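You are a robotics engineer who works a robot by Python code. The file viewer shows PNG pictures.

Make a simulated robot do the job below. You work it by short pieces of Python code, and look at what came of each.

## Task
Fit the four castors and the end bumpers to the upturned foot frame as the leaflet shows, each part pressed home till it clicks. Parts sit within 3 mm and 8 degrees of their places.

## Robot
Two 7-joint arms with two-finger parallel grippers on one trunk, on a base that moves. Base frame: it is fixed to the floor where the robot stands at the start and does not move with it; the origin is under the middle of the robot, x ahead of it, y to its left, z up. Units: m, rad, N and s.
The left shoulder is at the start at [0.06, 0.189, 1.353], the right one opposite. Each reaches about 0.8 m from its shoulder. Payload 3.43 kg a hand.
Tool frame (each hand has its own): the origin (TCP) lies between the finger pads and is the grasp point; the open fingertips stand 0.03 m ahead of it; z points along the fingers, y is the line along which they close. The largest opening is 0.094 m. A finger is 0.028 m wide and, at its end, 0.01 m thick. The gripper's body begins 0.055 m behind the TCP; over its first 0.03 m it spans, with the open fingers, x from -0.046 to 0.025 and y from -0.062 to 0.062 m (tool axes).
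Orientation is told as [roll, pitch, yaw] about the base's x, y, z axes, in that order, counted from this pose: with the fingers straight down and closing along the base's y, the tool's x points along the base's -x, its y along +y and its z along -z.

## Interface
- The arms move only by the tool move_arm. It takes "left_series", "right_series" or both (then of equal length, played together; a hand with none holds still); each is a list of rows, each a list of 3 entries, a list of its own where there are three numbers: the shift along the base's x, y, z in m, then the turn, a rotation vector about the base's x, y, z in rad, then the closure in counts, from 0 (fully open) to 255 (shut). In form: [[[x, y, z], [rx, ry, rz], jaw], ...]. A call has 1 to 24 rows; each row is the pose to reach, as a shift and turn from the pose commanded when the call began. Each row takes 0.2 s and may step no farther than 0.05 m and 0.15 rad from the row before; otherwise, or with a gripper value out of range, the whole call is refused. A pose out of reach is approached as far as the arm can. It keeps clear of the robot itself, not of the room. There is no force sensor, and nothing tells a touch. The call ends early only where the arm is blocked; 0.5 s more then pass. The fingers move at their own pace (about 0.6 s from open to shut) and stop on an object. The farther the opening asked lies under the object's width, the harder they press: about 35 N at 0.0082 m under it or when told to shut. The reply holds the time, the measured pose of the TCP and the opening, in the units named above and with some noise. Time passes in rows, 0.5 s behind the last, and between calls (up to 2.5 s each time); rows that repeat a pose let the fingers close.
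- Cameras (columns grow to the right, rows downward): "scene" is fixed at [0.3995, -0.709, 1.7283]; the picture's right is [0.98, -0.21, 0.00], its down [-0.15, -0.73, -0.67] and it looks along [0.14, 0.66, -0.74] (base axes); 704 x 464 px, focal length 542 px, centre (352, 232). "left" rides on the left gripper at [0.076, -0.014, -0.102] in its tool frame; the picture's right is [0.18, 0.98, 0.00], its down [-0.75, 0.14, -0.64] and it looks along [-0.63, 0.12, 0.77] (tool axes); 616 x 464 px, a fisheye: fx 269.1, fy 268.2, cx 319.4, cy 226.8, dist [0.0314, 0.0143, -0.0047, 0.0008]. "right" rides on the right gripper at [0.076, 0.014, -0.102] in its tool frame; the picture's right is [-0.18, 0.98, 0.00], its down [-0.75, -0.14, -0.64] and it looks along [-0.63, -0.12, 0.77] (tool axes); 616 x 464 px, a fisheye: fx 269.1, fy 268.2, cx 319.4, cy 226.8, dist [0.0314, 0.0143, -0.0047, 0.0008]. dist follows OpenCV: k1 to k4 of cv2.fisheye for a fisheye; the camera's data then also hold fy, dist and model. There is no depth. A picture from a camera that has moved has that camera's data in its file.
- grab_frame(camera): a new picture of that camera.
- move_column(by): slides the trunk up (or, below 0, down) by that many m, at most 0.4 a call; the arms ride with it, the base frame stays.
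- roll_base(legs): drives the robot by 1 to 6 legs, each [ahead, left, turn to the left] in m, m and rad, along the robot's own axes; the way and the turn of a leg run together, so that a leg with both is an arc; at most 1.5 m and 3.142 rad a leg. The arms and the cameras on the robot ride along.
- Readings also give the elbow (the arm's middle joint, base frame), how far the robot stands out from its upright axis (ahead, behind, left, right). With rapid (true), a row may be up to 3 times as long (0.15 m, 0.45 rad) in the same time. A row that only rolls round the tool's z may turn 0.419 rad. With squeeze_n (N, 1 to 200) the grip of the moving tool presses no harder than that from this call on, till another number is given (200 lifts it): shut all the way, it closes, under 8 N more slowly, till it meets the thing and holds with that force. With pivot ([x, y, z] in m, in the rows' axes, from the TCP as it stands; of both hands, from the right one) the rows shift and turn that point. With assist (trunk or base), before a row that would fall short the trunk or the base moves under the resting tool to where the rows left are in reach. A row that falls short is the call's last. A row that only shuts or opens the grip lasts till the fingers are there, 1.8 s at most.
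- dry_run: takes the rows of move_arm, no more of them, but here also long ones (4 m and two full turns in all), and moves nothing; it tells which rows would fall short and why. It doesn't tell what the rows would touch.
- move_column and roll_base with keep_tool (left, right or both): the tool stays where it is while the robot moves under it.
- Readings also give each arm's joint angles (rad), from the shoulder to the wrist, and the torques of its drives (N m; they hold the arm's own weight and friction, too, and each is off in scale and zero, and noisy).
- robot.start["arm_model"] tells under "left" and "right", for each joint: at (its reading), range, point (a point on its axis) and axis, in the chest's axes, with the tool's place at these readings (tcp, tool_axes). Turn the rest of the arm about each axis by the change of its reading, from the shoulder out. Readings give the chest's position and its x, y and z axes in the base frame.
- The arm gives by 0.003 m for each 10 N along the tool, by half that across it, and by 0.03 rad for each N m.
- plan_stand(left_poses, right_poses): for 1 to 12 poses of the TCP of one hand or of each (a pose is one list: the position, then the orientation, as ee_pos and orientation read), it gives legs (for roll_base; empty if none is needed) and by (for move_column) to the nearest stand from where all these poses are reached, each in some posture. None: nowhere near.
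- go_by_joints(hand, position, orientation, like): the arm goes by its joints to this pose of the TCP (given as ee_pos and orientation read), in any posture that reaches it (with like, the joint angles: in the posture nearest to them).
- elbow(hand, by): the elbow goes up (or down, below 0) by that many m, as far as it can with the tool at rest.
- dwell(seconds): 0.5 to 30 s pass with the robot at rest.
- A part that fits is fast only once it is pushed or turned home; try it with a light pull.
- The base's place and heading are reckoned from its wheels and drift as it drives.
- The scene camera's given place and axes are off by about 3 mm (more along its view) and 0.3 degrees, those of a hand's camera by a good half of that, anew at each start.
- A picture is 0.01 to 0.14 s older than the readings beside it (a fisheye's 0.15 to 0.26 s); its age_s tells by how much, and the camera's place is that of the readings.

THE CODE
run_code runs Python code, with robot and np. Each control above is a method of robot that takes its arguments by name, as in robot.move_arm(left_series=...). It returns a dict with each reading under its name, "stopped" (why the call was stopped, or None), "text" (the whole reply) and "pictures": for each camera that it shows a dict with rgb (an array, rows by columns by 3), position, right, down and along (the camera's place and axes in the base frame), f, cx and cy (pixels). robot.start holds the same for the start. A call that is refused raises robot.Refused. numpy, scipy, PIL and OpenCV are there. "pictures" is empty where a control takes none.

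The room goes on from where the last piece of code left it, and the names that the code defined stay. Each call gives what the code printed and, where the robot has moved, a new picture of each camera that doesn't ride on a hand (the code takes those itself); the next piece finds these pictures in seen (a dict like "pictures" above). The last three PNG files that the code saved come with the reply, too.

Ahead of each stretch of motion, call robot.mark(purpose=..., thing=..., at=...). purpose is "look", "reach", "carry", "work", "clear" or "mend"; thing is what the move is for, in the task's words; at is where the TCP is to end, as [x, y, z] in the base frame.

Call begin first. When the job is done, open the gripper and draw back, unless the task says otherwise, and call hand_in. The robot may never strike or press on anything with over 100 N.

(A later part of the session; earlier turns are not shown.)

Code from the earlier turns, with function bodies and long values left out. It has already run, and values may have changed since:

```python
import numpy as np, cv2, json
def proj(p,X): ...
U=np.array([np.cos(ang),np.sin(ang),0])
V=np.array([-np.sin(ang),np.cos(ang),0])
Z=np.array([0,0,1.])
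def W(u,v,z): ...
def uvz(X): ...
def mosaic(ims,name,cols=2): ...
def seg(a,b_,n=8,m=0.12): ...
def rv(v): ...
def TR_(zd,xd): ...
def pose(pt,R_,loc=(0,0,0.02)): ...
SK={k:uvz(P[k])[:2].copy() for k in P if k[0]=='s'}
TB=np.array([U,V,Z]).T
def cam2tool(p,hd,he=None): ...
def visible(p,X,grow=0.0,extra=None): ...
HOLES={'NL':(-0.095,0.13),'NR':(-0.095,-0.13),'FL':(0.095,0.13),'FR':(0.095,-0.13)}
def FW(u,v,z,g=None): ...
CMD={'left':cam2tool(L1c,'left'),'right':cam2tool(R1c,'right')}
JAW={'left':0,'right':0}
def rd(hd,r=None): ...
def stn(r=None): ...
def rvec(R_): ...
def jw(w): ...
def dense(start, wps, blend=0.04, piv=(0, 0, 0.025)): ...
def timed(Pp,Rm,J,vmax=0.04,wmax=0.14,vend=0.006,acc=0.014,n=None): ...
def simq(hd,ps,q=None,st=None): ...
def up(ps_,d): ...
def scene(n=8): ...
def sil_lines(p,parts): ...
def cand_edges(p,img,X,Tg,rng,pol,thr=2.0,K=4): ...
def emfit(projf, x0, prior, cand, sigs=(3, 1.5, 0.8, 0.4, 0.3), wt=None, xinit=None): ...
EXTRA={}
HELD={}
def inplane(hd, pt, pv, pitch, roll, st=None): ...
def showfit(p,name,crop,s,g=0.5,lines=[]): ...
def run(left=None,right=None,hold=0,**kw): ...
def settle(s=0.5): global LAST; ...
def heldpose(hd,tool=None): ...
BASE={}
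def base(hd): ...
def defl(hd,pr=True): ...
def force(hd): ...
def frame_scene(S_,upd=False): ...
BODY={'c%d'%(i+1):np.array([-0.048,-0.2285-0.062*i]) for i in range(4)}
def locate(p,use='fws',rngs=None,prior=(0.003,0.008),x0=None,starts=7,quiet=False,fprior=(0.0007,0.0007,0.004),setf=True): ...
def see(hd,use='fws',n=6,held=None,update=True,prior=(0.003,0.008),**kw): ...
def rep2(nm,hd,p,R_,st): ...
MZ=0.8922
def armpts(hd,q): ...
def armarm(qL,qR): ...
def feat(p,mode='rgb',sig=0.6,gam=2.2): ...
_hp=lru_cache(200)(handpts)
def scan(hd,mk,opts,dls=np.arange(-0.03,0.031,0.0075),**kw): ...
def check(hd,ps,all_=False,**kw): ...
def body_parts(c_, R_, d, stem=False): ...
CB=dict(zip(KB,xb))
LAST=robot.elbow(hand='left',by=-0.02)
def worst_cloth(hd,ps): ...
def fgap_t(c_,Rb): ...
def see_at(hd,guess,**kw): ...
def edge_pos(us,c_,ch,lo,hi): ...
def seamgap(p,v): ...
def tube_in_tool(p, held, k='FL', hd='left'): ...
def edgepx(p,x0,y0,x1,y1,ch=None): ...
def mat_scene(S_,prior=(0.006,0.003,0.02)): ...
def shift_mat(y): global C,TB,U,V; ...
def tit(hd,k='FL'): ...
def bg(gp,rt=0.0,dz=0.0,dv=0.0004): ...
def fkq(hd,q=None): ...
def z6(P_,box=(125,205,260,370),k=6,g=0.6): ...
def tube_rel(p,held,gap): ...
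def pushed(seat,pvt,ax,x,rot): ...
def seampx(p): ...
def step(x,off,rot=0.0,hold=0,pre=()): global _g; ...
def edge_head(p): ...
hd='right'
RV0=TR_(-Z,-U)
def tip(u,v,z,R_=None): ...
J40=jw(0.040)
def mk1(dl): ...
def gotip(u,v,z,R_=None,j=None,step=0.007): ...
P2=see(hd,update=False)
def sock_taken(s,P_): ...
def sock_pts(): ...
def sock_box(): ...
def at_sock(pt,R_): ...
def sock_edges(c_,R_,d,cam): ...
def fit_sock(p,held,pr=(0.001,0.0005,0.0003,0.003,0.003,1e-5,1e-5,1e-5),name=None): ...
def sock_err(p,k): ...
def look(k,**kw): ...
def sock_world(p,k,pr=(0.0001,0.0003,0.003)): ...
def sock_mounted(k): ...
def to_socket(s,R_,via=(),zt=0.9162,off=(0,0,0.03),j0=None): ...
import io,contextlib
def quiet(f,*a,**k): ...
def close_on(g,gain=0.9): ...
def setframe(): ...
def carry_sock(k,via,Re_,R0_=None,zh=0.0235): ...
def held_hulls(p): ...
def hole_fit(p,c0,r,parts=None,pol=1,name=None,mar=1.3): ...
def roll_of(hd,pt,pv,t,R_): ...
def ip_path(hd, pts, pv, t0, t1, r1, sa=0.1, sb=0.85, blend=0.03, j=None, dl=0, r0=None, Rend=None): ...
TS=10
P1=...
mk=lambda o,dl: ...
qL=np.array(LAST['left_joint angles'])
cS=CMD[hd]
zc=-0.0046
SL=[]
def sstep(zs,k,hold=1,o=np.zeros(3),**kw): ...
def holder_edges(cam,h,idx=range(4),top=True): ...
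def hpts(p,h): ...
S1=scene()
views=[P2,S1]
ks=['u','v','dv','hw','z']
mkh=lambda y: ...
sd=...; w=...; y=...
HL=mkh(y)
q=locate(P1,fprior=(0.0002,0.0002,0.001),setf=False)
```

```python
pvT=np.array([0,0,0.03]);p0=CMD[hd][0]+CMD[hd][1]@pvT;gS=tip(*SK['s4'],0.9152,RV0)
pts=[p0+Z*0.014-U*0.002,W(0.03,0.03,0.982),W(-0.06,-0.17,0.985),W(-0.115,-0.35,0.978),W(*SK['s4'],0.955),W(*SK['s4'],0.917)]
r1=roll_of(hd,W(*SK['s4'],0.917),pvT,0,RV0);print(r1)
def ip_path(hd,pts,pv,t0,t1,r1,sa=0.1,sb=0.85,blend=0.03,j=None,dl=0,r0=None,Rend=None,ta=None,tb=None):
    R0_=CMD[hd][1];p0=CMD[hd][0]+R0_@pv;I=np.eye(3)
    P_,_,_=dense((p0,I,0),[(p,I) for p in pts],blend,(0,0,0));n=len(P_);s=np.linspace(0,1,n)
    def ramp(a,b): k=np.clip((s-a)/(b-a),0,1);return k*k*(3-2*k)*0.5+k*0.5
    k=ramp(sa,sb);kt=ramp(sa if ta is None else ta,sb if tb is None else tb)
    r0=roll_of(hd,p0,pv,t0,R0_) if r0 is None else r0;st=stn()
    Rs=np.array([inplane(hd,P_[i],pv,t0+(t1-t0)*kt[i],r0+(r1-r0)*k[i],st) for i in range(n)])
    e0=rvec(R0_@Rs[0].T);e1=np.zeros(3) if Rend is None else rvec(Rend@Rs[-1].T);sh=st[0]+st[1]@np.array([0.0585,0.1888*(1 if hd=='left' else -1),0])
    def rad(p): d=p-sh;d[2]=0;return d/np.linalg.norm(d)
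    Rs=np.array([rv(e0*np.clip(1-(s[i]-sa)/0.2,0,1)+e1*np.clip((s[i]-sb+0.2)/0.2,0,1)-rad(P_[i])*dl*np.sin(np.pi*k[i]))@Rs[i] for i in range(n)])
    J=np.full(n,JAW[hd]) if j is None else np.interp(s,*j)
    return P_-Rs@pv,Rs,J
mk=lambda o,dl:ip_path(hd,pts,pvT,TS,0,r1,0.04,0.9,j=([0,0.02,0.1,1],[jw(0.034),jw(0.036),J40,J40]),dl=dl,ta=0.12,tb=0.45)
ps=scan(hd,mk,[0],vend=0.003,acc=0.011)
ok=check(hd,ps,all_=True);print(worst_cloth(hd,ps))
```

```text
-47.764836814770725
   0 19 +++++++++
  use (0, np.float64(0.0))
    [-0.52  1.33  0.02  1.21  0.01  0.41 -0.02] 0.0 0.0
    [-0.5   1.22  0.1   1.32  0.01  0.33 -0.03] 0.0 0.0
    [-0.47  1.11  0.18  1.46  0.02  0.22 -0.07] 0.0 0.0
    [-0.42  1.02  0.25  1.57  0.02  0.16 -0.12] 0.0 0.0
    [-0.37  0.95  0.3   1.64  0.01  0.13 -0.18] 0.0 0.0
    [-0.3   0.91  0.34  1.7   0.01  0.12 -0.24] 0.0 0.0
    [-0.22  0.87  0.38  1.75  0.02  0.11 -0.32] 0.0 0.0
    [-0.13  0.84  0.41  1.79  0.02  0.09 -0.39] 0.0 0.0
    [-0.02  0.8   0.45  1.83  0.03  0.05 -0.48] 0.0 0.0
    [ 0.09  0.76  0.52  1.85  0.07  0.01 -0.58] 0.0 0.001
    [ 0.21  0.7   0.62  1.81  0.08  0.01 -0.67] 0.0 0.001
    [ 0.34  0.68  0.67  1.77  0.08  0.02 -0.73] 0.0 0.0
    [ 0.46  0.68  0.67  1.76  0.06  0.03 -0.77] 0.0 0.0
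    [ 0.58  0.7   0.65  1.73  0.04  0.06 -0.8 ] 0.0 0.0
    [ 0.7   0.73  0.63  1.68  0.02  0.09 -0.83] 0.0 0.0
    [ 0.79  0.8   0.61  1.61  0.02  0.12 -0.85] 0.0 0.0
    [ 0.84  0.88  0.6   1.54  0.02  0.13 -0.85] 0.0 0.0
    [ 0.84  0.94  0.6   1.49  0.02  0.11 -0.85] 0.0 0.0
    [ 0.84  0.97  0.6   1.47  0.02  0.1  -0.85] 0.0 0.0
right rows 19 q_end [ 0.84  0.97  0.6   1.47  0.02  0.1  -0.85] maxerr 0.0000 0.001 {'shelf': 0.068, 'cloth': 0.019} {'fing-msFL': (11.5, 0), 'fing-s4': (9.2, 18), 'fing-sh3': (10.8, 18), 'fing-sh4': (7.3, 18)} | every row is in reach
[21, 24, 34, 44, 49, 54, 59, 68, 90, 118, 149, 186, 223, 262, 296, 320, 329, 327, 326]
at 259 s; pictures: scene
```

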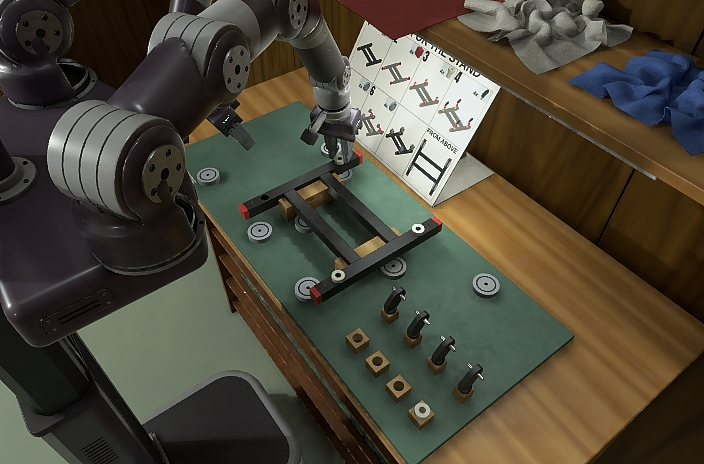

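```python
robot.mark(purpose='reach',thing='castor socket',at=list(map(float,gS[0])))
run(right=ps,squeeze_n=200);settle(0.5)
P1=see(hd,fprior=(0.0002,0.0002,0.001),prior=(0.003,0.012));print('tip',np.round(uvz(P1['tool'][0]+P1['tool'][1]@pvT)*1e3,2),SK['s4']);showfit(P1,'b.png',(150,60,560,300),3,g=0.7)
```

```text
right t=264.2 uvz [-0.1294 -0.4021  0.9474] read-cmd mm [ 0.8 -2.1  0.4] mrad [-1.  2. -1.] w 0.04 q [ 0.83  1.14  0.27  1.7  -0.05  0.04 -0.78] chest z 1.3626
  locate bot 4/8 hold 62/73 s4 20/24 top 40/42 w7 17/17 xtop 9/11 | med 0.14 sd [0.26 0.1  0.32 1.21 2.91 1.06] frame [-1.07 -0.24  1.51]
  seen-cmd mm [ 0.26 -0.25 -0.21] mrad [ 2.  1. -1.] | seen-read [-0.6  1.9 -0.5] [ 3. -1.  0.]
tip [-130.04 -400.21  916.79] [-0.1303 -0.4   ]
at 265 s; pictures: scene, b.png
```

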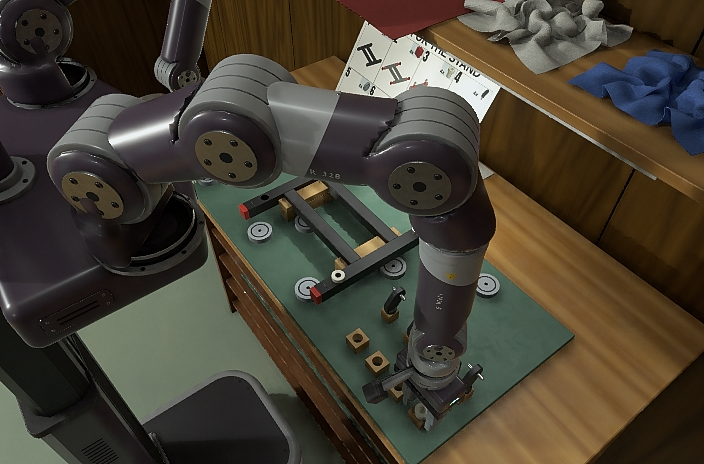

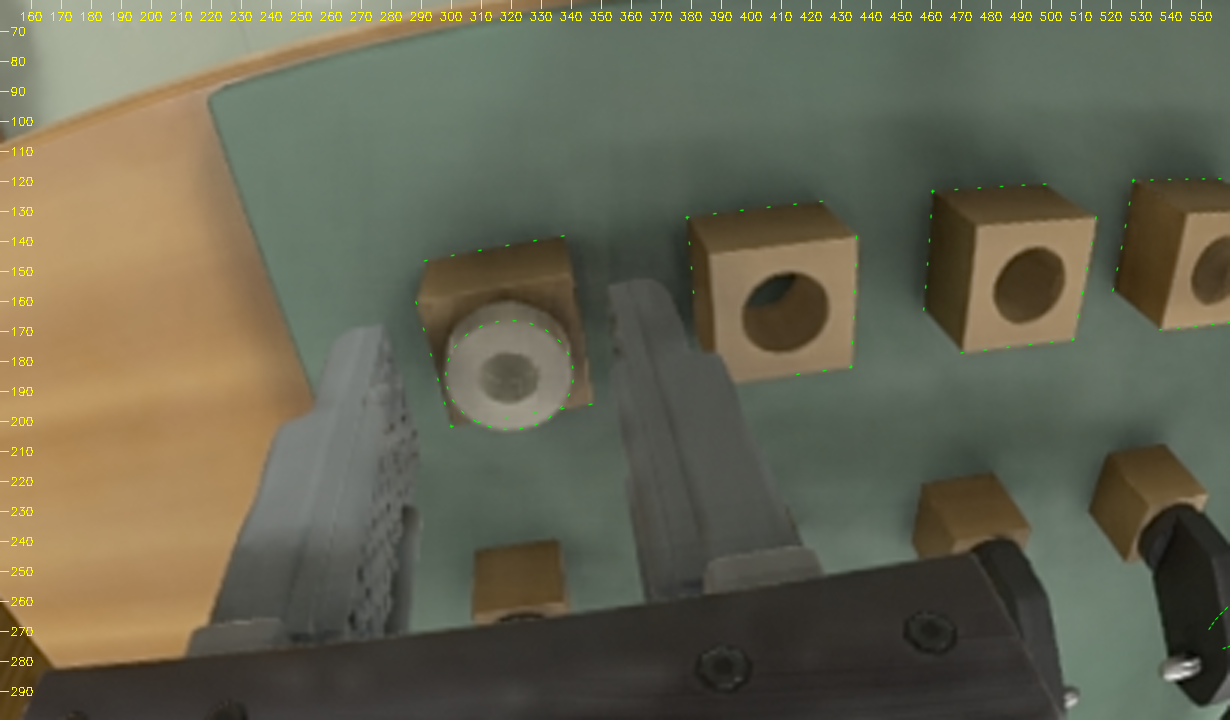

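```python
close_on((gS[0],CMD[hd][1]),1.0)
P3=see(hd,update=False,fprior=(0.0002,0.0002,0.001));print('tip',np.round(uvz(P3['tool'][0]+P3['tool'][1]@pvT)*1e3,2),np.round(rvec(P3['tool'][1]@gS[1].T)@TB*1e3))
showfit(P3,'b.png',(260,130,380,220),8,g=0.7)
sock_taken('s4',P3);setframe();CMD[hd]=(P3['tool'][0],RV0)
c0=heldpose(hd)[0];h=FW(*HOLES['NL'],0.945);pvH=HELD[hd][0]
pts=[c0+Z*0.036,W(-0.127,-0.36,0.975),W(-0.112,-0.15,0.99),W(-0.098,0.09,0.988),h+Z*0.036,h+Z*0.0235]
r1=roll_of(hd,h,pvH,0,RV0)
mk=lambda o,dl:ip_path(hd,pts,pvH,0,0,r1,0.07,0.93,blend=0.02,dl=dl)
ps=scan(hd,mk,[0],vmax=0.04,vend=0.002,acc=0.007)
ok=check(hd,ps,all_=True,held=sock_pts(),wmin=0.023,skip=('sh4',));print('arm-arm',min(armarm(qL,o[0]) for o in simq(hd,ps)))
```

```text
right t=265.7 uvz [-0.1301 -0.401   0.9444] read-cmd mm [ 0.1 -1.  -0.8] mrad [-2.  3. -0.] w 0.0229 q [ 0.83  1.14  0.27  1.69 -0.06  0.04 -0.77] chest z 1.3626
   defl uvz mm [-0.5  0.8 -1.3] mrad [1. 2. 0.] w 0.0229 dtau [ 0.4  0.1  0.   0.1 -0.1  0.   0. ]
[-0.8 -0.7 -0. ]
  locate bot 3/6 hold 56/61 s4 10/13 top 40/41 w7 17/17 xtop 11/11 | med 0.13 sd [0.28 0.2  0.45 1.46 2.98 1.13] frame [-1.05 -0.23  1.62]
  seen-cmd mm [-0.57 -0.19 -0.2 ] mrad [0. 2. 1.] | seen-read [-0.7  0.8  0.6] [ 3. -1.  1.]
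tip [-130.92 -400.09  915.  ] [ 3.  3. -0.]
held [-0.63  0.11 31.8 ]
   0 19 +++++++++
  use (0, np.float64(0.0))
    [ 0.84  1.11  0.28  1.7   0.    0.04 -0.84] 0.0 0.0
    [ 0.84  1.05  0.3   1.73  0.01  0.06 -0.84] 0.0 0.0
    [ 0.8   0.96  0.33  1.8   0.01  0.05 -0.82] 0.0 0.0
    [ 0.72  0.88  0.37  1.89  0.03  0.01 -0.76] 0.0 0.0
    [ 0.62  0.82  0.44  1.94  0.   -0.05 -0.62] 0.0 0.0
    [ 0.5   0.78  0.49  1.98 -0.   -0.11 -0.49] 0.0 0.0
    [ 0.36  0.75  0.52  2.01 -0.   -0.14 -0.35] 0.0 0.0
    [ 0.21  0.72  0.55  2.03 -0.   -0.16 -0.19] 0.0 0.0
    [ 0.06  0.7   0.57  2.04  0.   -0.16 -0.04] 0.0 0.0
    [-0.1   0.69  0.58  2.02  0.   -0.15  0.12] 0.0 0.0
    [-0.24  0.7   0.57  1.99  0.   -0.12  0.27] 0.0 0.0
    [-0.38  0.71  0.56  1.94  0.   -0.07  0.41] 0.0 0.0
    [-0.5   0.73  0.54  1.88  0.03 -0.01  0.52] 0.0 0.0
    [-0.6   0.78  0.48  1.83  0.    0.06  0.66] 0.0 0.0
    [-0.68  0.81  0.45  1.76 -0.    0.12  0.74] 0.0 0.0
    [-0.73  0.84  0.43  1.7  -0.    0.18  0.78] 0.0 0.0
    [-0.77  0.87  0.41  1.64 -0.    0.22  0.78] 0.0 0.0
    [-0.78  0.91  0.41  1.6  -0.    0.23  0.78] 0.0 0.0
    [-0.78  0.92  0.42  1.58 -0.    0.22  0.78] 0.0 0.0
right rows 19 q_end [-0.78  0.92  0.42  1.58 -0.    0.22  0.78] maxerr 0.0000 0.000 {} {'held-mat': (7.6, 0), 'held-t1': (2.5, 18)} | every row is in reach
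arm-arm 0.019995224426910124
at 266 s; pictures: scene, b.png
```

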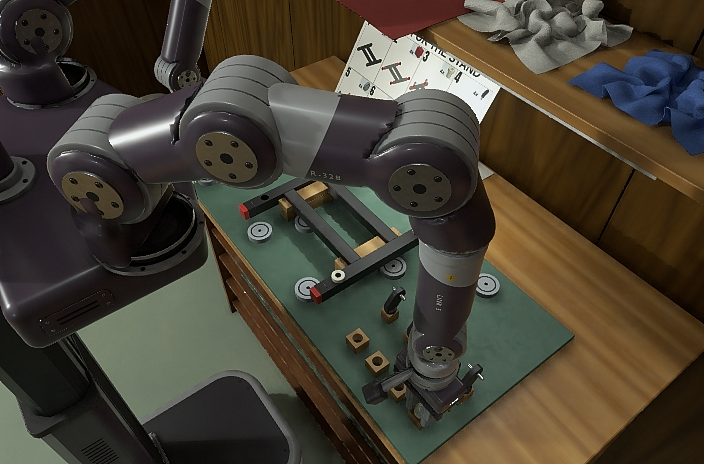

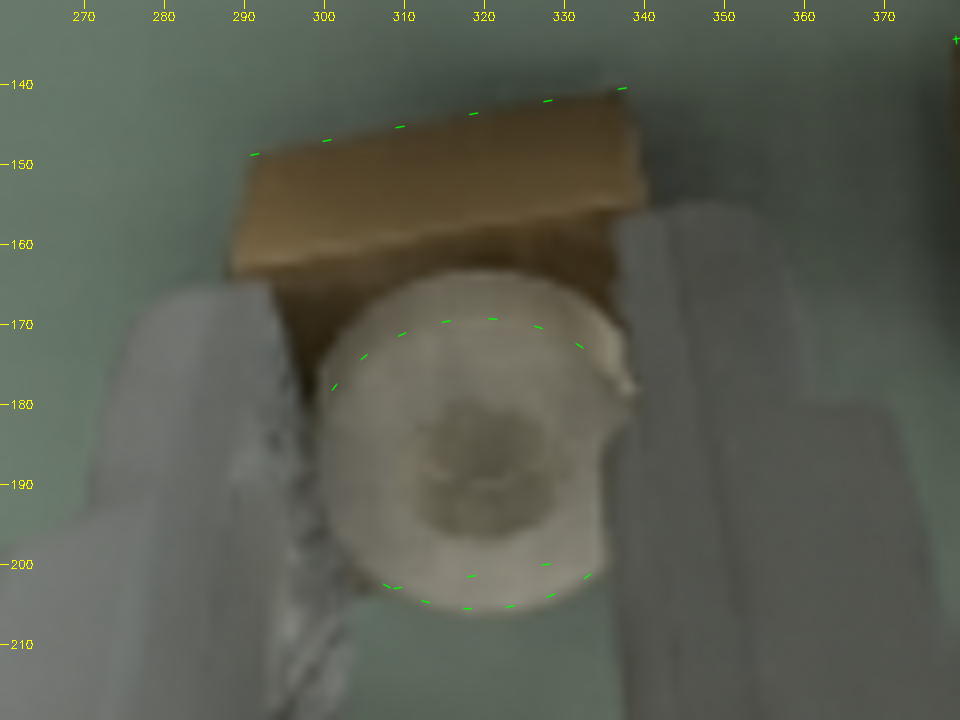

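```python
qR=simq(hd,ps)[-1][0];A,ra=armpts('left',qL);B,rb=armpts('right',qR);D_=np.linalg.norm(A[:,None]-B[None],axis=2)-ra[:,None]-rb[None]
for f in np.argsort(D_.ravel())[:6]:
    i,j=np.unravel_index(f,D_.shape);print(i,j,np.round(D_[i,j],3),uvz(A[i]),ra[i],uvz(B[j]),rb[j])
def handhand(pL,pR,wl=0.04,wr=0.04):
    A=np.concatenate(_hp(wl,'left'))@pL[1].T+pL[0];B=np.concatenate(_hp(wr,'right'))@pR[1].T+pR[0]
    from scipy.spatial import cKDTree
    return cKDTree(A).query(B)[0].min()
print(handhand(CMD['left'],ps[-1][:2]))
```

```text
16 15 0.02 [-0.1026  0.2494  1.079 ] 0.035 [-0.097   0.1596  1.0803] 0.035
16 19 0.047 [-0.1026  0.2494  1.079 ] 0.035 [-0.097   0.1546  1.0303] 0.025
20 15 0.048 [-0.0798  0.2556  1.0347] 0.025 [-0.097   0.1596  1.0803] 0.035
14 15 0.048 [-0.1184  0.2785  1.1055] 0.04 [-0.097   0.1596  1.0803] 0.035
16 14 0.049 [-0.1026  0.2494  1.079 ] 0.035 [-0.0969  0.1296  1.1103] 0.04
20 19 0.053 [-0.0798  0.2556  1.0347] 0.025 [-0.097   0.1546  1.0303] 0.025
0.04376918325426675
at 266 s; pictures: none, as the robot has not moved
```

```python
robot.mark(purpose='carry',thing='castor socket',at=list(map(float,up(ps[-1],-Z*0.0235)[0])))
run(right=ps);settle(0.5)
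P4=see(hd,held=sock_box())
Hn,y=fit_sock(P4,HELD[hd],(0.001,0.0005,0.0006,0.004,0.004,1e-5,1e-5,1e-5));HELD[hd]=(Hn[0]-np.array([0,0,0.0002]),Hn[1]);e=sock_err(P4,'NL');hh=hole_fit(P4,FW(*HOLES['NL'],0.945),0.0089,name='b.png')
```

```text
right t=270.4 uvz [-0.0976  0.1303  0.9995] read-cmd mm [-0.7  0.7 -0.8] mrad [-3.  5.  1.] w 0.0229 q [-0.78  0.99  0.28  1.67  0.01  0.2   0.78] chest z 1.3615
  locate F_sNR 24/24 bot 17/17 top 73/86 w1 52/52 w1b 14/15 w1o 36/36 w2 52/52 w2o 20/20 w3 40/40 w3b 9/10 w3o 36/36 w5 6/6 w5b 7/7 w5o 7/8 xbot 21/21 xtop 41/55 | med 0.17 sd [0.15 0.14 0.1  1.02 1.5  0.36] frame [-0.65 -0.31  4.17]
  seen-cmd mm [-0.22  1.57 -0.71] mrad [-1.  3.  3.] | seen-read [ 0.   0.8 -0.2] [ 2. -2.  2.]
  sock fit [-0.83 -0.13  0.51  2.35  3.74 -0.    0.    0.  ] sd [0.19 0.06 0.34 3.03 2.96 0.01 0.01 0.01] 80 93
  tip-hole mm [0.4  1.71 4.47] axis mrad [3. 6.]
  rim fit [ 0.13 -0.3   0.02] sd [0.19 0.16 0.1 ] 16 32
at 271 s; pictures: scene, b.png
```

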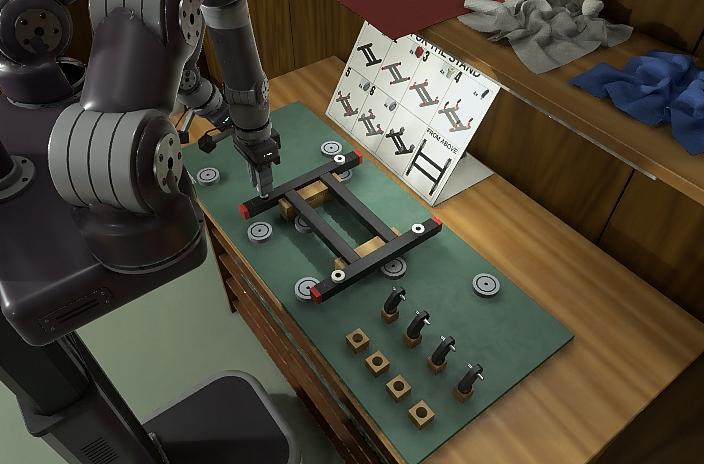

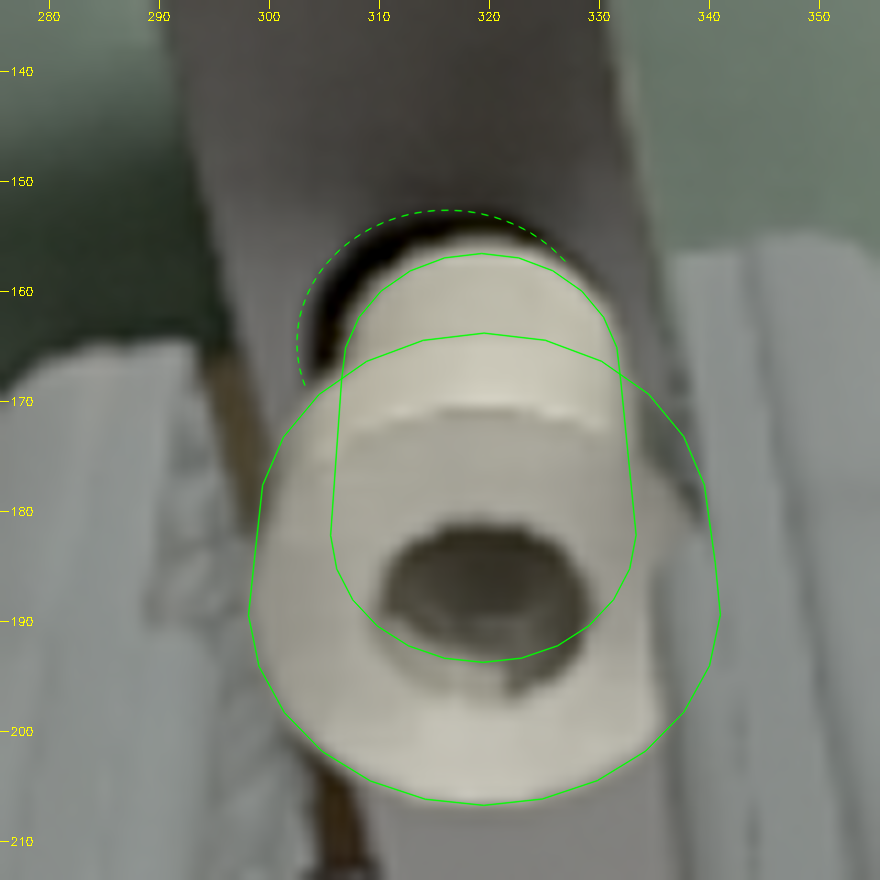

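```python
c=CMD[hd];o=-U*0.0003-V*0.0018
run(right=[(*up(c,o-Z*0.0015),255),(*up(c,o-Z*0.003),255)]);settle(0.5)
P5=see(hd,held=sock_box(),update=False,prior=(0.002,0.003));e=sock_err(P5,'NL');hh=hole_fit(P5,FW(*HOLES['NL'],0.945),0.0089,name='b.png')
```

```text
right t=271.7 uvz [-0.0977  0.1284  0.9978] read-cmd mm [-0.3 -0.9  1.2] mrad [-4.  2. -2.] w 0.0229 q [-0.78  1.    0.28  1.67  0.01  0.2   0.78] chest z 1.3615
  locate F_sNR 24/24 bot 17/17 top 75/87 w1 52/52 w1b 14/14 w1o 35/36 w2 52/52 w2o 20/20 w3 40/40 w3b 12/13 w3o 36/36 w5 6/6 w5b 7/7 w5o 5/7 xbot 21/21 xtop 43/55 | med 0.17 sd [0.14 0.13 0.09 0.92 1.35 0.36] frame [-0.47 -0.34  3.51]
  seen-cmd mm [0.27 0.57 0.63] mrad [-0.  0. -0.] | seen-read [ 0.5  1.4 -0.7] [ 2. -2.  2.]
  tip-hole mm [0.1  0.44 2.1 ] axis mrad [4. 6.]
  rim fit [-0.33 -0.18  0.01] sd [0.28 0.2  0.1 ] 11 31
at 272 s; pictures: scene, b.png
```

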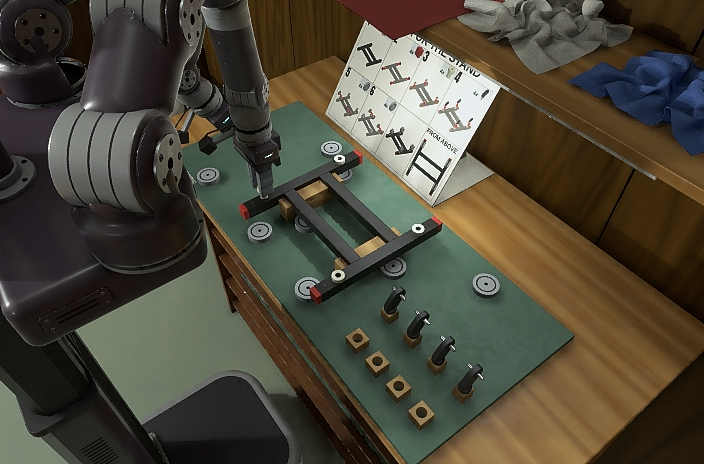

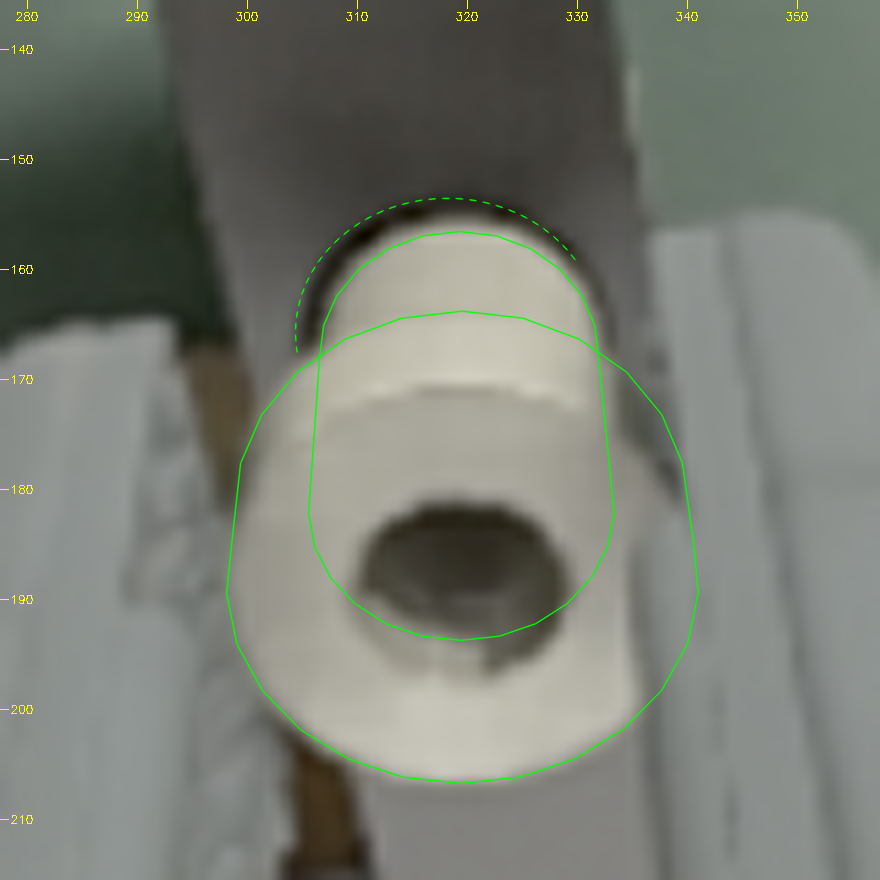

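```python
base(hd);c=CMD[hd];o=-V*0.0004
run(right=[(*up(c,o-Z*0.0015),255),(*up(c,o-Z*0.0035),255),(*up(c,o-Z*0.0065),255)]);d=defl(hd);F=force(hd);print(np.round(F,1))
cS=CMD[hd];zc=-0.0047;SL=[]
if d[2]<0.0022 and F[2]>-4:
    robot.mark(purpose='work',thing='castor socket',at=list(map(float,up(cS,-Z*0.0134)[0])))
    e,F=sstep([-0.008,-0.012,-0.0155,-0.018,-0.020,-0.022],'NL',hold=0)
    mosaic([z6(P_,(130,215,275,365),5,0.55) for P_ in SL],'b.png',1)
```

```text
right t=273.2 uvz [-0.0963  0.1279  0.9917] read-cmd mm [ 1.1 -1.1  1.6] mrad [-2.  2. -2.] w 0.0229 q [-0.78  1.02  0.29  1.65  0.01  0.19  0.77] chest z 1.3615
   defl uvz mm [ 1.4 -0.2  0.3] mrad [0. 0. 0.] w 0.0229 dtau [ 0.7 -0.3 -0.1 -0.1  0.2 -0.2 -0.1]
[ 1.4 -1.1  0.3]
cmd -4.0 flange-seat [ 1.14 -0.01  0.27] axis [-4.  5.] F [  4.3  -1.  -11.3] tq [ 1.4  3.4  1.4 -0.1 -0.2 -0.6 -0. ] w 0.0229 read z 976.7 sock (array([0.04, 0.14, 1.72]), 43)
at 275 s; pictures: scene, b.png
```

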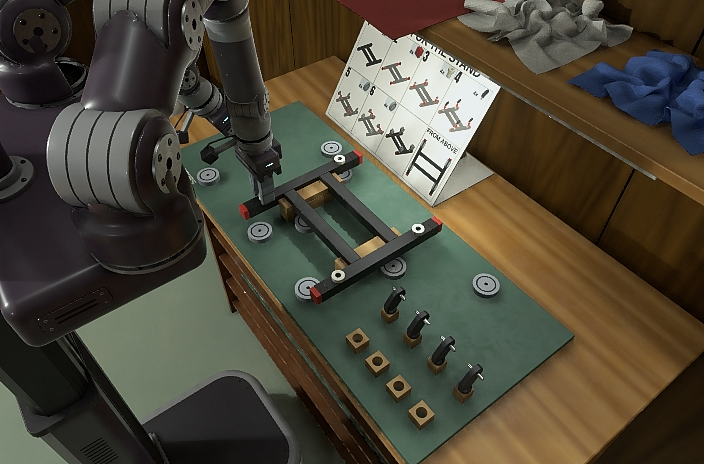

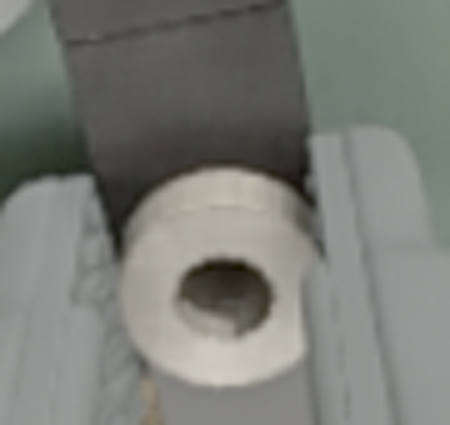

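```python
e,F=sstep([-0.0225,-0.0225,-0.0205,-0.0188],'NL',hold=0,o=-U*0.0007)
e,F=sstep([-0.0188,-0.0175,-0.0163,-0.0151,-0.014],'NL',hold=1,o=-U*0.0007,squeeze_n=2)
print(np.round(SL[-1]['frame']*1e3,2));frame_scene(scene())
mosaic([z6(P_,(130,215,275,365),5,0.55) for P_ in SL],'b.png',3)
```

```text
cmd -0.8 flange-seat [ 0.61  0.04 -0.51] axis [-4.  5.] F [ 0.4 -0.9 -0.6] tq [ 0.4  0.3  0.3  0.3 -0.1 -0.1 -0. ] w 0.0229 read z 976.7 sock (array([0.03, 0.08, 0.18]), 43)
cmd 4.0 flange-seat [0.13 0.03 1.64] axis [-0.  6.] F [ 1.7 -1.5  2.3] tq [ 0.9 -0.9 -0.6 -0.3 -0.  -0.  -0. ] w 0.0239 read z 980.2 sock (array([0.02, 0.11, 0.11]), 45)
[-0.5  -0.3   5.31]
  frame by scene (mm,mrad) [-0.95 -0.62  1.8 ] 569 [0.08 0.07 0.67]
at 277 s; pictures: scene, b.png
```

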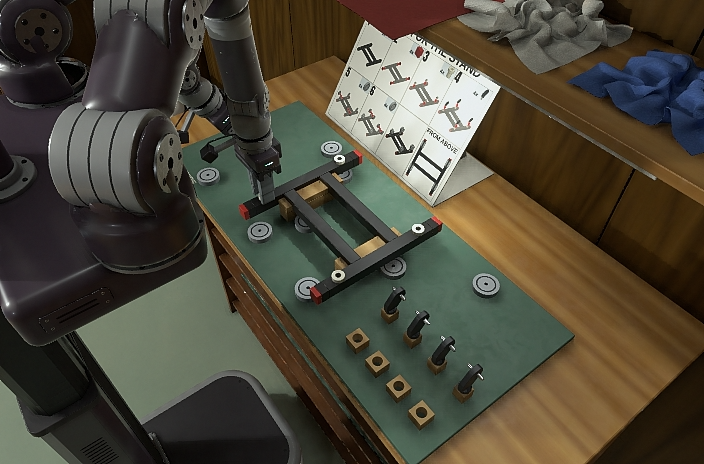

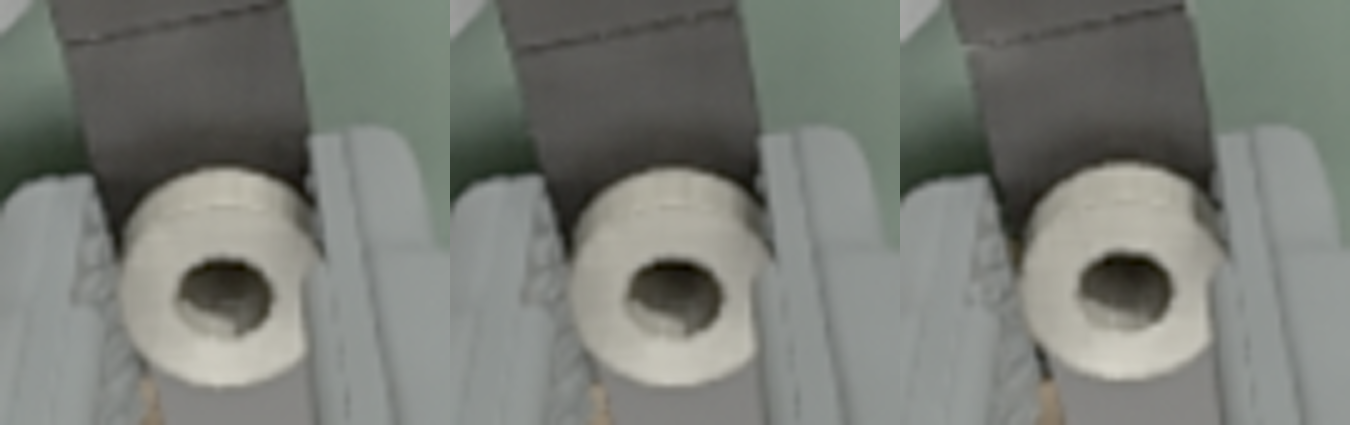

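```python
sock_mounted('NL');CMD[hd]=(SL[-1]['tool'][0]+Z*0.001,RV0);setframe()
def bodygrip(c_,t,Rb=None):
    Rb=TB if Rb is None else Rb;tr=np.radians(t);n=np.array([np.cos(tr),0,np.sin(tr)]);d=np.array([np.sin(tr),0,-np.cos(tr)])
    cn=np.array([CB['ua'],0,CB['za']])@n-0.003-0.004-0.014;cd=np.array([-0.011,0,0.0092])@d
    return pose(c_+Rb@(cn*n+cd*d),TR_(Rb@d,-Rb@n),(0,0,0.03))
st=stn()
for t in(15,20):
    print(t);rep2('c1',hd,*bodygrip(W(*BODY['c1'],0.916),t),st)
    for dz in(0,0.026,0.04): rep2('FL',hd,*bodygrip(W(*HOLES['FL'],0.953+dz),t),st)
for k in('c2','c3','c4'): rep2(k,hd,*bodygrip(W(*BODY[k],0.916),0),st)
for k in('NL','NR','FR'):
    for dz in(0,0.026,0.04): rep2(k,hd,*bodygrip(W(*HOLES[k],0.953+dz),0),st)
TBd=17;gB=bodygrip(W(*BODY['c1'],0.916),TBd);tB=gB[0]+gB[1]@pvT;p0=CMD[hd][0]+CMD[hd][1]@pvT;zt=gB[1][:,2];J30=jw(0.030)
pts=[p0+Z*0.014,W(-0.095,0.0,0.985),W(-0.078,-0.16,0.992),tB-zt*0.055,tB-zt*0.003]
r1=roll_of(hd,tB,pvT,TBd,gB[1])
mk=lambda o,dl:ip_path(hd,pts,pvT,0,TBd,r1,0.05,0.84,j=([0,0.02,0.1,0.4,1],[jw(0.034),jw(0.036),jw(0.036),J30,J30]),dl=dl,Rend=gB[1],ta=0.1,tb=0.7)
ps=scan(hd,mk,[0],vend=0.003,acc=0.010)
ok=check(hd,ps,all_=True)
```

```text
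15
  c1 r  | +1 ph 170..175 mg 0.14 w(2.5 0.1 -2.8) | -1 ph 170..195 mg 0.84 w(-0.2 -0.4 -0.1)
  FL r  | +1 ph 127..147 mg 0.59 w(-0.4 0.4 1.0) | -1 ph 137..147 mg 0.13 w(2.7 -0.4 -2.2)
  FL r  | +1 ph 125..147 mg 0.57 w(-0.4 0.4 1.0) cloth 29..44 | -1 ph 137..147 mg 0.13 w(2.7 -0.4 -2.2) cloth 29..37
  FL r  | +1 ph 125..147 mg 0.55 w(-0.4 0.4 0.9) cloth 23..34 | -1 ph 137..147 mg 0.13 w(2.7 -0.4 -2.2) cloth 23..29
20
  c1 r  | +1 ph 172..172 mg 0.00 w(2.6 0.2 -2.9) | -1 ph 172..200 mg 0.83 w(-0.2 -0.6 -0.1)
  FL r  | +1 ph 130..152 mg 0.66 w(-0.7 0.3 1.3) | -1 ph 130..152 mg 0.54 w(2.3 -0.3 -1.8)
  FL r  | +1 ph 127..150 mg 0.66 w(-0.7 0.3 1.3) | -1 ph 127..150 mg 0.44 w(2.4 -0.3 -1.9)
  FL r  | +1 ph 127..150 mg 0.64 w(-0.7 0.3 1.3) cloth 40..49 | -1 ph 127..150 mg 0.44 w(2.4 -0.3 -1.9) cloth 39..49
  c2 r  | +1 ph 152..180 mg 0.87 w(0.0 0.1 -0.5) | -1 ph 180..180 mg 0.54 w(-1.0 -0.0 0.6)
  c3 r  | +1 ph 145..172 mg 0.79 w(0.0 0.2 -0.6)
  c4 r  | +1 ph 137..165 mg 0.68 w(0.0 0.3 -0.7)
  NL r  | +1 ph 145..170 mg 0.74 w(-0.0 0.2 0.8)
  NL r  | +1 ph 142..167 mg 0.74 w(-0.0 0.2 0.8)
  NL r  | +1 ph 142..167 mg 0.70 w(-0.0 0.3 0.8)
  NR r  | +1 ph 167..180 mg 0.46 w(0.0 0.0 0.0) | -1 ph 180..192 mg 0.82 w(-0.0 -0.1 0.1)
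  NR r  | +1 ph 165..180 mg 0.58 w(0.0 0.0 0.0) | -1 ph 180..192 mg 0.76 w(-0.0 -0.0 0.1)
  NR r  | +1 ph 162..180 mg 0.65 w(0.0 0.0 0.0) | -1 ph 180..190 mg 0.77 w(-0.6 -0.0 0.6)
  FR r  | +1 ph 130..155 mg 0.50 w(0.0 0.4 0.0) shelf 39..49 cloth 31..53
  FR r  | +1 ph 127..152 mg 0.48 w(0.0 0.5 0.0) shelf 30..31 cloth 29..43
  FR r  | +1 ph 127..152 mg 0.48 w(0.0 0.5 0.0) shelf 23..23 cloth 28..37
   0 14 +..++....
  use (0, np.float64(-0.00375))
    [-0.78  1.01  0.31  1.64  0.01  0.18  0.78] 0.0 0.0
    [-0.74  0.95  0.34  1.7   0.01  0.15  0.75] 0.0 0.0
    [-0.66  0.88  0.41  1.78  0.04  0.05  0.63] 0.0 0.0
    [-0.57  0.77  0.53  1.83 -0.06 -0.07  0.62] 0.0 0.0
    [-0.46  0.71  0.61  1.91 -0.03 -0.19  0.46] 0.0 0.0
    [-0.34  0.67  0.67  1.96 -0.02 -0.32  0.3 ] 0.0 0.0
    [-0.21  0.64  0.72  1.99 -0.02 -0.43  0.15] 0.0 0.0
    [-0.08  0.63  0.76  2.   -0.01 -0.51  0.01] 0.0 0.0
    [ 0.08  0.62  0.78  2.   -0.07 -0.55 -0.09] 0.0 0.0
    [ 0.23  0.64  0.76  1.96 -0.16 -0.52 -0.13] 0.0 0.0
    [ 0.34  0.69  0.73  1.9  -0.22 -0.47 -0.13] 0.0 0.0
    [ 0.34  0.78  0.73  1.81 -0.22 -0.47 -0.13] 0.0 0.0
    [ 0.33  0.83  0.73  1.76 -0.21 -0.47 -0.12] 0.0 0.0
    [ 0.33  0.86  0.73  1.73 -0.21 -0.47 -0.12] 0.0 0.0
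right rows 14 q_end [ 0.33  0.86  0.73  1.73 -0.21 -0.47 -0.12] maxerr 0.0000 0.000 {} {'fing-msNL': (7.9, 0), 'fing-c1p': (10.9, 11), 'fing-c1a': (4.0, 12), 'fing-c1c': (9.9, 13)} | every row is in reach
at 277 s; pictures: scene
```

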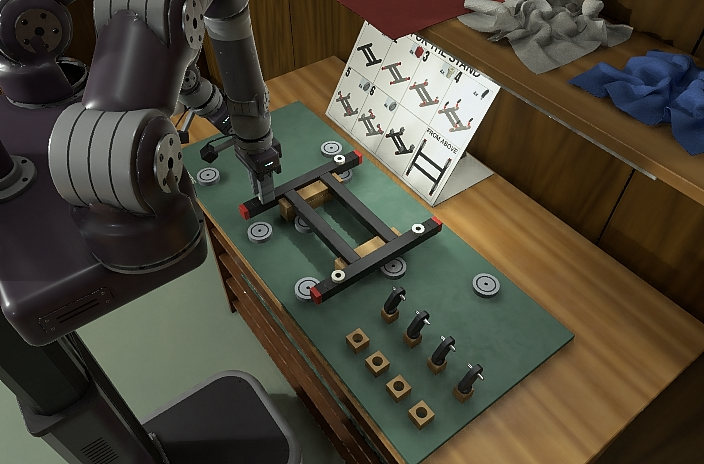

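```python
mk=lambda o,dl:ip_path(hd,pts,pvT,0,TBd,r1,0.05,0.84,j=([0,0.02,0.1,1],[jw(0.034),jw(0.036),J40,J40]),dl=dl,Rend=gB[1],ta=o[0],tb=o[1])
ps=scan(hd,mk,[(0.2,0.75),(0.3,0.8),(0.4,0.8)],vend=0.003,acc=0.010)
ok=check(hd,ps,all_=True)
```

```text
(0.2, 0.75) 14 ..++++...
   (0.3, 0.8) 14 ...++++..
   (0.4, 0.8) 14 ...++++++
  use ((0.4, 0.8), np.float64(0.01125))
    [-0.78  1.01  0.31  1.64  0.01  0.18  0.78] 0.0 0.0
    [-0.74  0.95  0.34  1.7   0.    0.15  0.76] 0.0 0.0
    [-0.66  0.89  0.39  1.77 -0.03  0.08  0.71] 0.0 0.0
    [-0.57  0.82  0.46  1.82 -0.15  0.04  0.71] 0.0 0.001
    [-0.47  0.68  0.65  1.78 -0.3   0.03  0.73] 0.0 0.0
    [-0.35  0.54  0.87  1.69 -0.42  0.02  0.71] 0.0 0.0
    [-0.22  0.3   1.22  1.53 -0.54  0.02  0.69] 0.0 0.0
    [-0.09  0.06  1.54  1.37 -0.64  0.01  0.65] 0.0 0.0
    [ 0.07 -0.09  1.66  1.31 -0.68 -0.04  0.54] 0.032 0.055
    [ 0.23  0.    1.66  1.32 -0.53 -0.15  0.26] 0.0001 0.0
    [ 0.34  0.23  1.43  1.4  -0.47 -0.22  0.14] 0.0 0.0
    [ 0.34  0.38  1.37  1.34 -0.4  -0.25  0.07] 0.0 0.0
    [ 0.33  0.49  1.31  1.32 -0.36 -0.28  0.03] 0.0 0.0
    [ 0.33  0.55  1.26  1.33 -0.34 -0.3   0.01] 0.0 0.0
right rows 14 q_end [ 0.33  0.55  1.26  1.33 -0.34 -0.3   0.01] maxerr 0.0320 0.055 {} {'fing-msNL': (7.9, 0), 'fing-c1a': (5.6, 12), 'fing-c2a': (11.0, 13)} | every row is in reach
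at 277 s; pictures: scene
```

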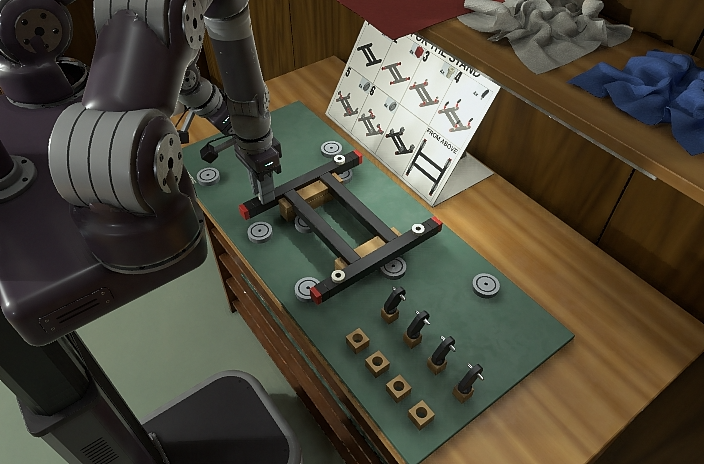

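```python
ps=timed(*mk((0.36,0.8),0.002),vend=0.003,acc=0.010)
if check(hd,ps,all_=True):
    robot.mark(purpose='reach',thing='castor body',at=list(map(float,gB[0])))
    run(right=ps,squeeze_n=200);settle(0.5)
    P1=see(hd,fprior=(0.0002,0.0002,0.001),prior=(0.003,0.010));print('off',np.round((P1['tool'][0]+P1['tool'][1]@pvT-tB)@TB*1e3,2))
    showfit(P1,'b.png',(220,90,420,290),5,g=0.55,lines=sil_lines(P1,body_parts(W(*BODY['c1'],0.916),TB,CB)))
```

```text
[-0.78  1.01  0.31  1.64  0.01  0.18  0.78] 0.0 0.0
    [-0.74  0.95  0.34  1.7   0.01  0.15  0.75] 0.0 0.0
    [-0.66  0.89  0.39  1.77  0.01  0.08  0.67] 0.0 0.0
    [-0.57  0.83  0.44  1.84 -0.    0.03  0.56] 0.0 0.0
    [-0.46  0.78  0.48  1.89 -0.05 -0.01  0.47] 0.0 0.001
    [-0.35  0.73  0.56  1.92  0.   -0.1   0.28] 0.0 0.0
    [-0.22  0.69  0.61  1.97 -0.   -0.23  0.14] 0.0 0.0
    [-0.08  0.66  0.67  2.   -0.   -0.36  0.  ] 0.0 0.0
    [ 0.07  0.64  0.71  2.01 -0.07 -0.47 -0.08] 0.0 0.0
    [ 0.23  0.66  0.73  1.98 -0.16 -0.52 -0.14] 0.0 0.0
    [ 0.34  0.7   0.71  1.92 -0.21 -0.48 -0.13] 0.0 0.0
    [ 0.34  0.79  0.71  1.83 -0.21 -0.48 -0.13] 0.0 0.0
    [ 0.33  0.85  0.71  1.77 -0.21 -0.48 -0.13] 0.0 0.0
    [ 0.33  0.87  0.71  1.75 -0.21 -0.48 -0.13] 0.0 0.0
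right rows 14 q_end [ 0.33  0.87  0.71  1.75 -0.21 -0.48 -0.13] maxerr 0.0000 0.001 {} {'fing-msNL': (7.9, 0), 'fing-c1a': (5.6, 12), 'fing-c2a': (11.0, 13)} | every row is in reach
right t=280.8 uvz [-0.0569 -0.2281  0.961 ] read-cmd mm [ 0.9 -3.1  0.3] mrad [ 0.  3. -1.] w 0.0399 q [ 0.34  0.92  0.62  1.81 -0.2  -0.5  -0.14] chest z 1.3626
  locate F_sFL 8/9 F_sNR 13/24 bot 44/45 hold 56/68 top 75/86 w7 9/9 w7b 4/4 w7o 6/7 xbot 31/33 xtop 63/81 | med 0.18 sd [0.11 0.09 0.1  0.42 1.36 0.68] frame [-1.02 -0.39  3.02]
  seen-cmd mm [ 0.46 -1.01  0.82] mrad [-1. -4. -3.] | seen-read [-0.5  2.1  0.4] [-1. -6. -2.]
off [-0.4  -1.02  3.69]
at 281 s; pictures: scene, b.png
```

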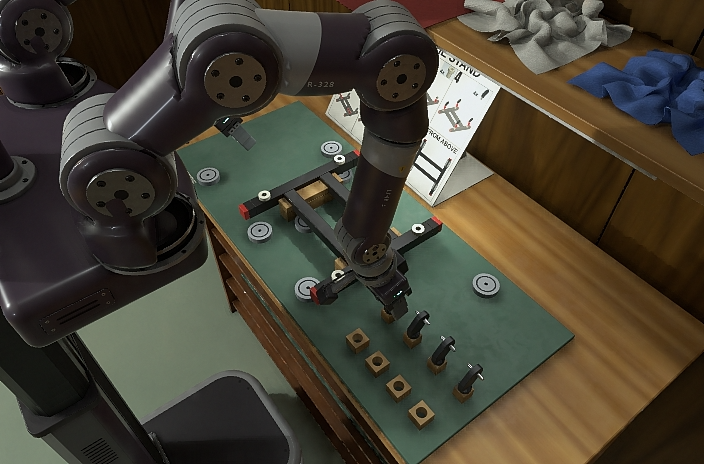

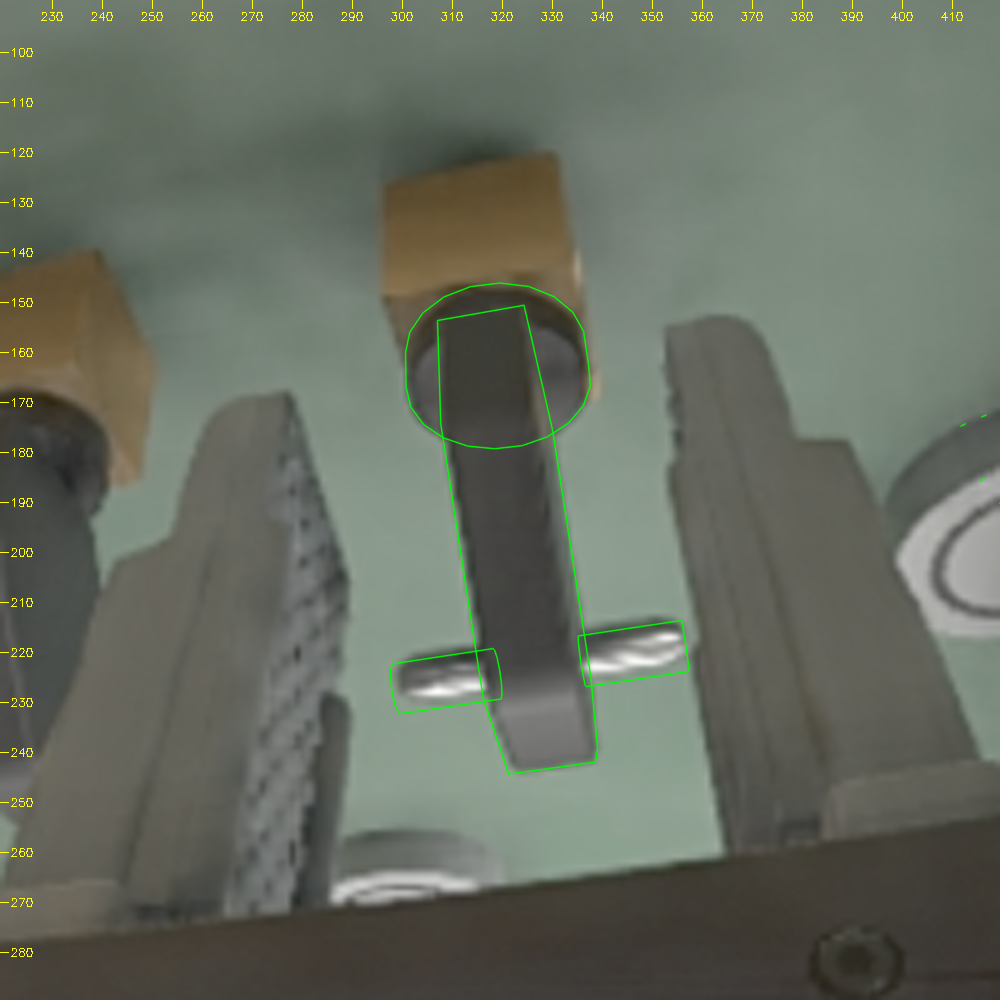

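```python
close_on(gB,1.0)
P3=see(hd,update=False,fprior=(0.0002,0.0002,0.001));print('off',np.round((P3['tool'][0]+P3['tool'][1]@pvT-tB)@TB*1e3,2))
showfit(P3,'b.png',(250,110,400,270),6,g=0.55,lines=sil_lines(P3,body_parts(W(*BODY['c1'],0.916),TB,CB)))
```

```text
right t=282.4 uvz [-0.0573 -0.2262  0.9575] read-cmd mm [-0.4 -1.2 -0.3] mrad [2. 3. 7.] w 0.0124 q [ 0.34  0.93  0.62  1.8  -0.2  -0.5  -0.15] chest z 1.3626
   defl uvz mm [-1.   0.9  0.1] mrad [ 1. -4.  6.] w 0.0124 dtau [-0.2  0.1  0.2  0.5 -0.1  0.   0. ]
[-0.7  1.   1.1]
  locate F_sFL 9/11 F_sNR 11/24 bot 42/43 hold 54/64 top 65/83 w7 27/27 w7b 11/11 w7o 22/23 xbot 30/30 xtop 60/79 | med 0.15 sd [0.1  0.08 0.09 0.41 1.1  0.55] frame [-0.98 -0.35  3.14]
  seen-cmd mm [-1.12 -0.57 -0.03] mrad [ 0. -3.  6.] | seen-read [-0.8  0.6  0.3] [-2. -5. -1.]
off [-1.1  -0.56 -0.02]
at 282 s; pictures: scene, b.png
```

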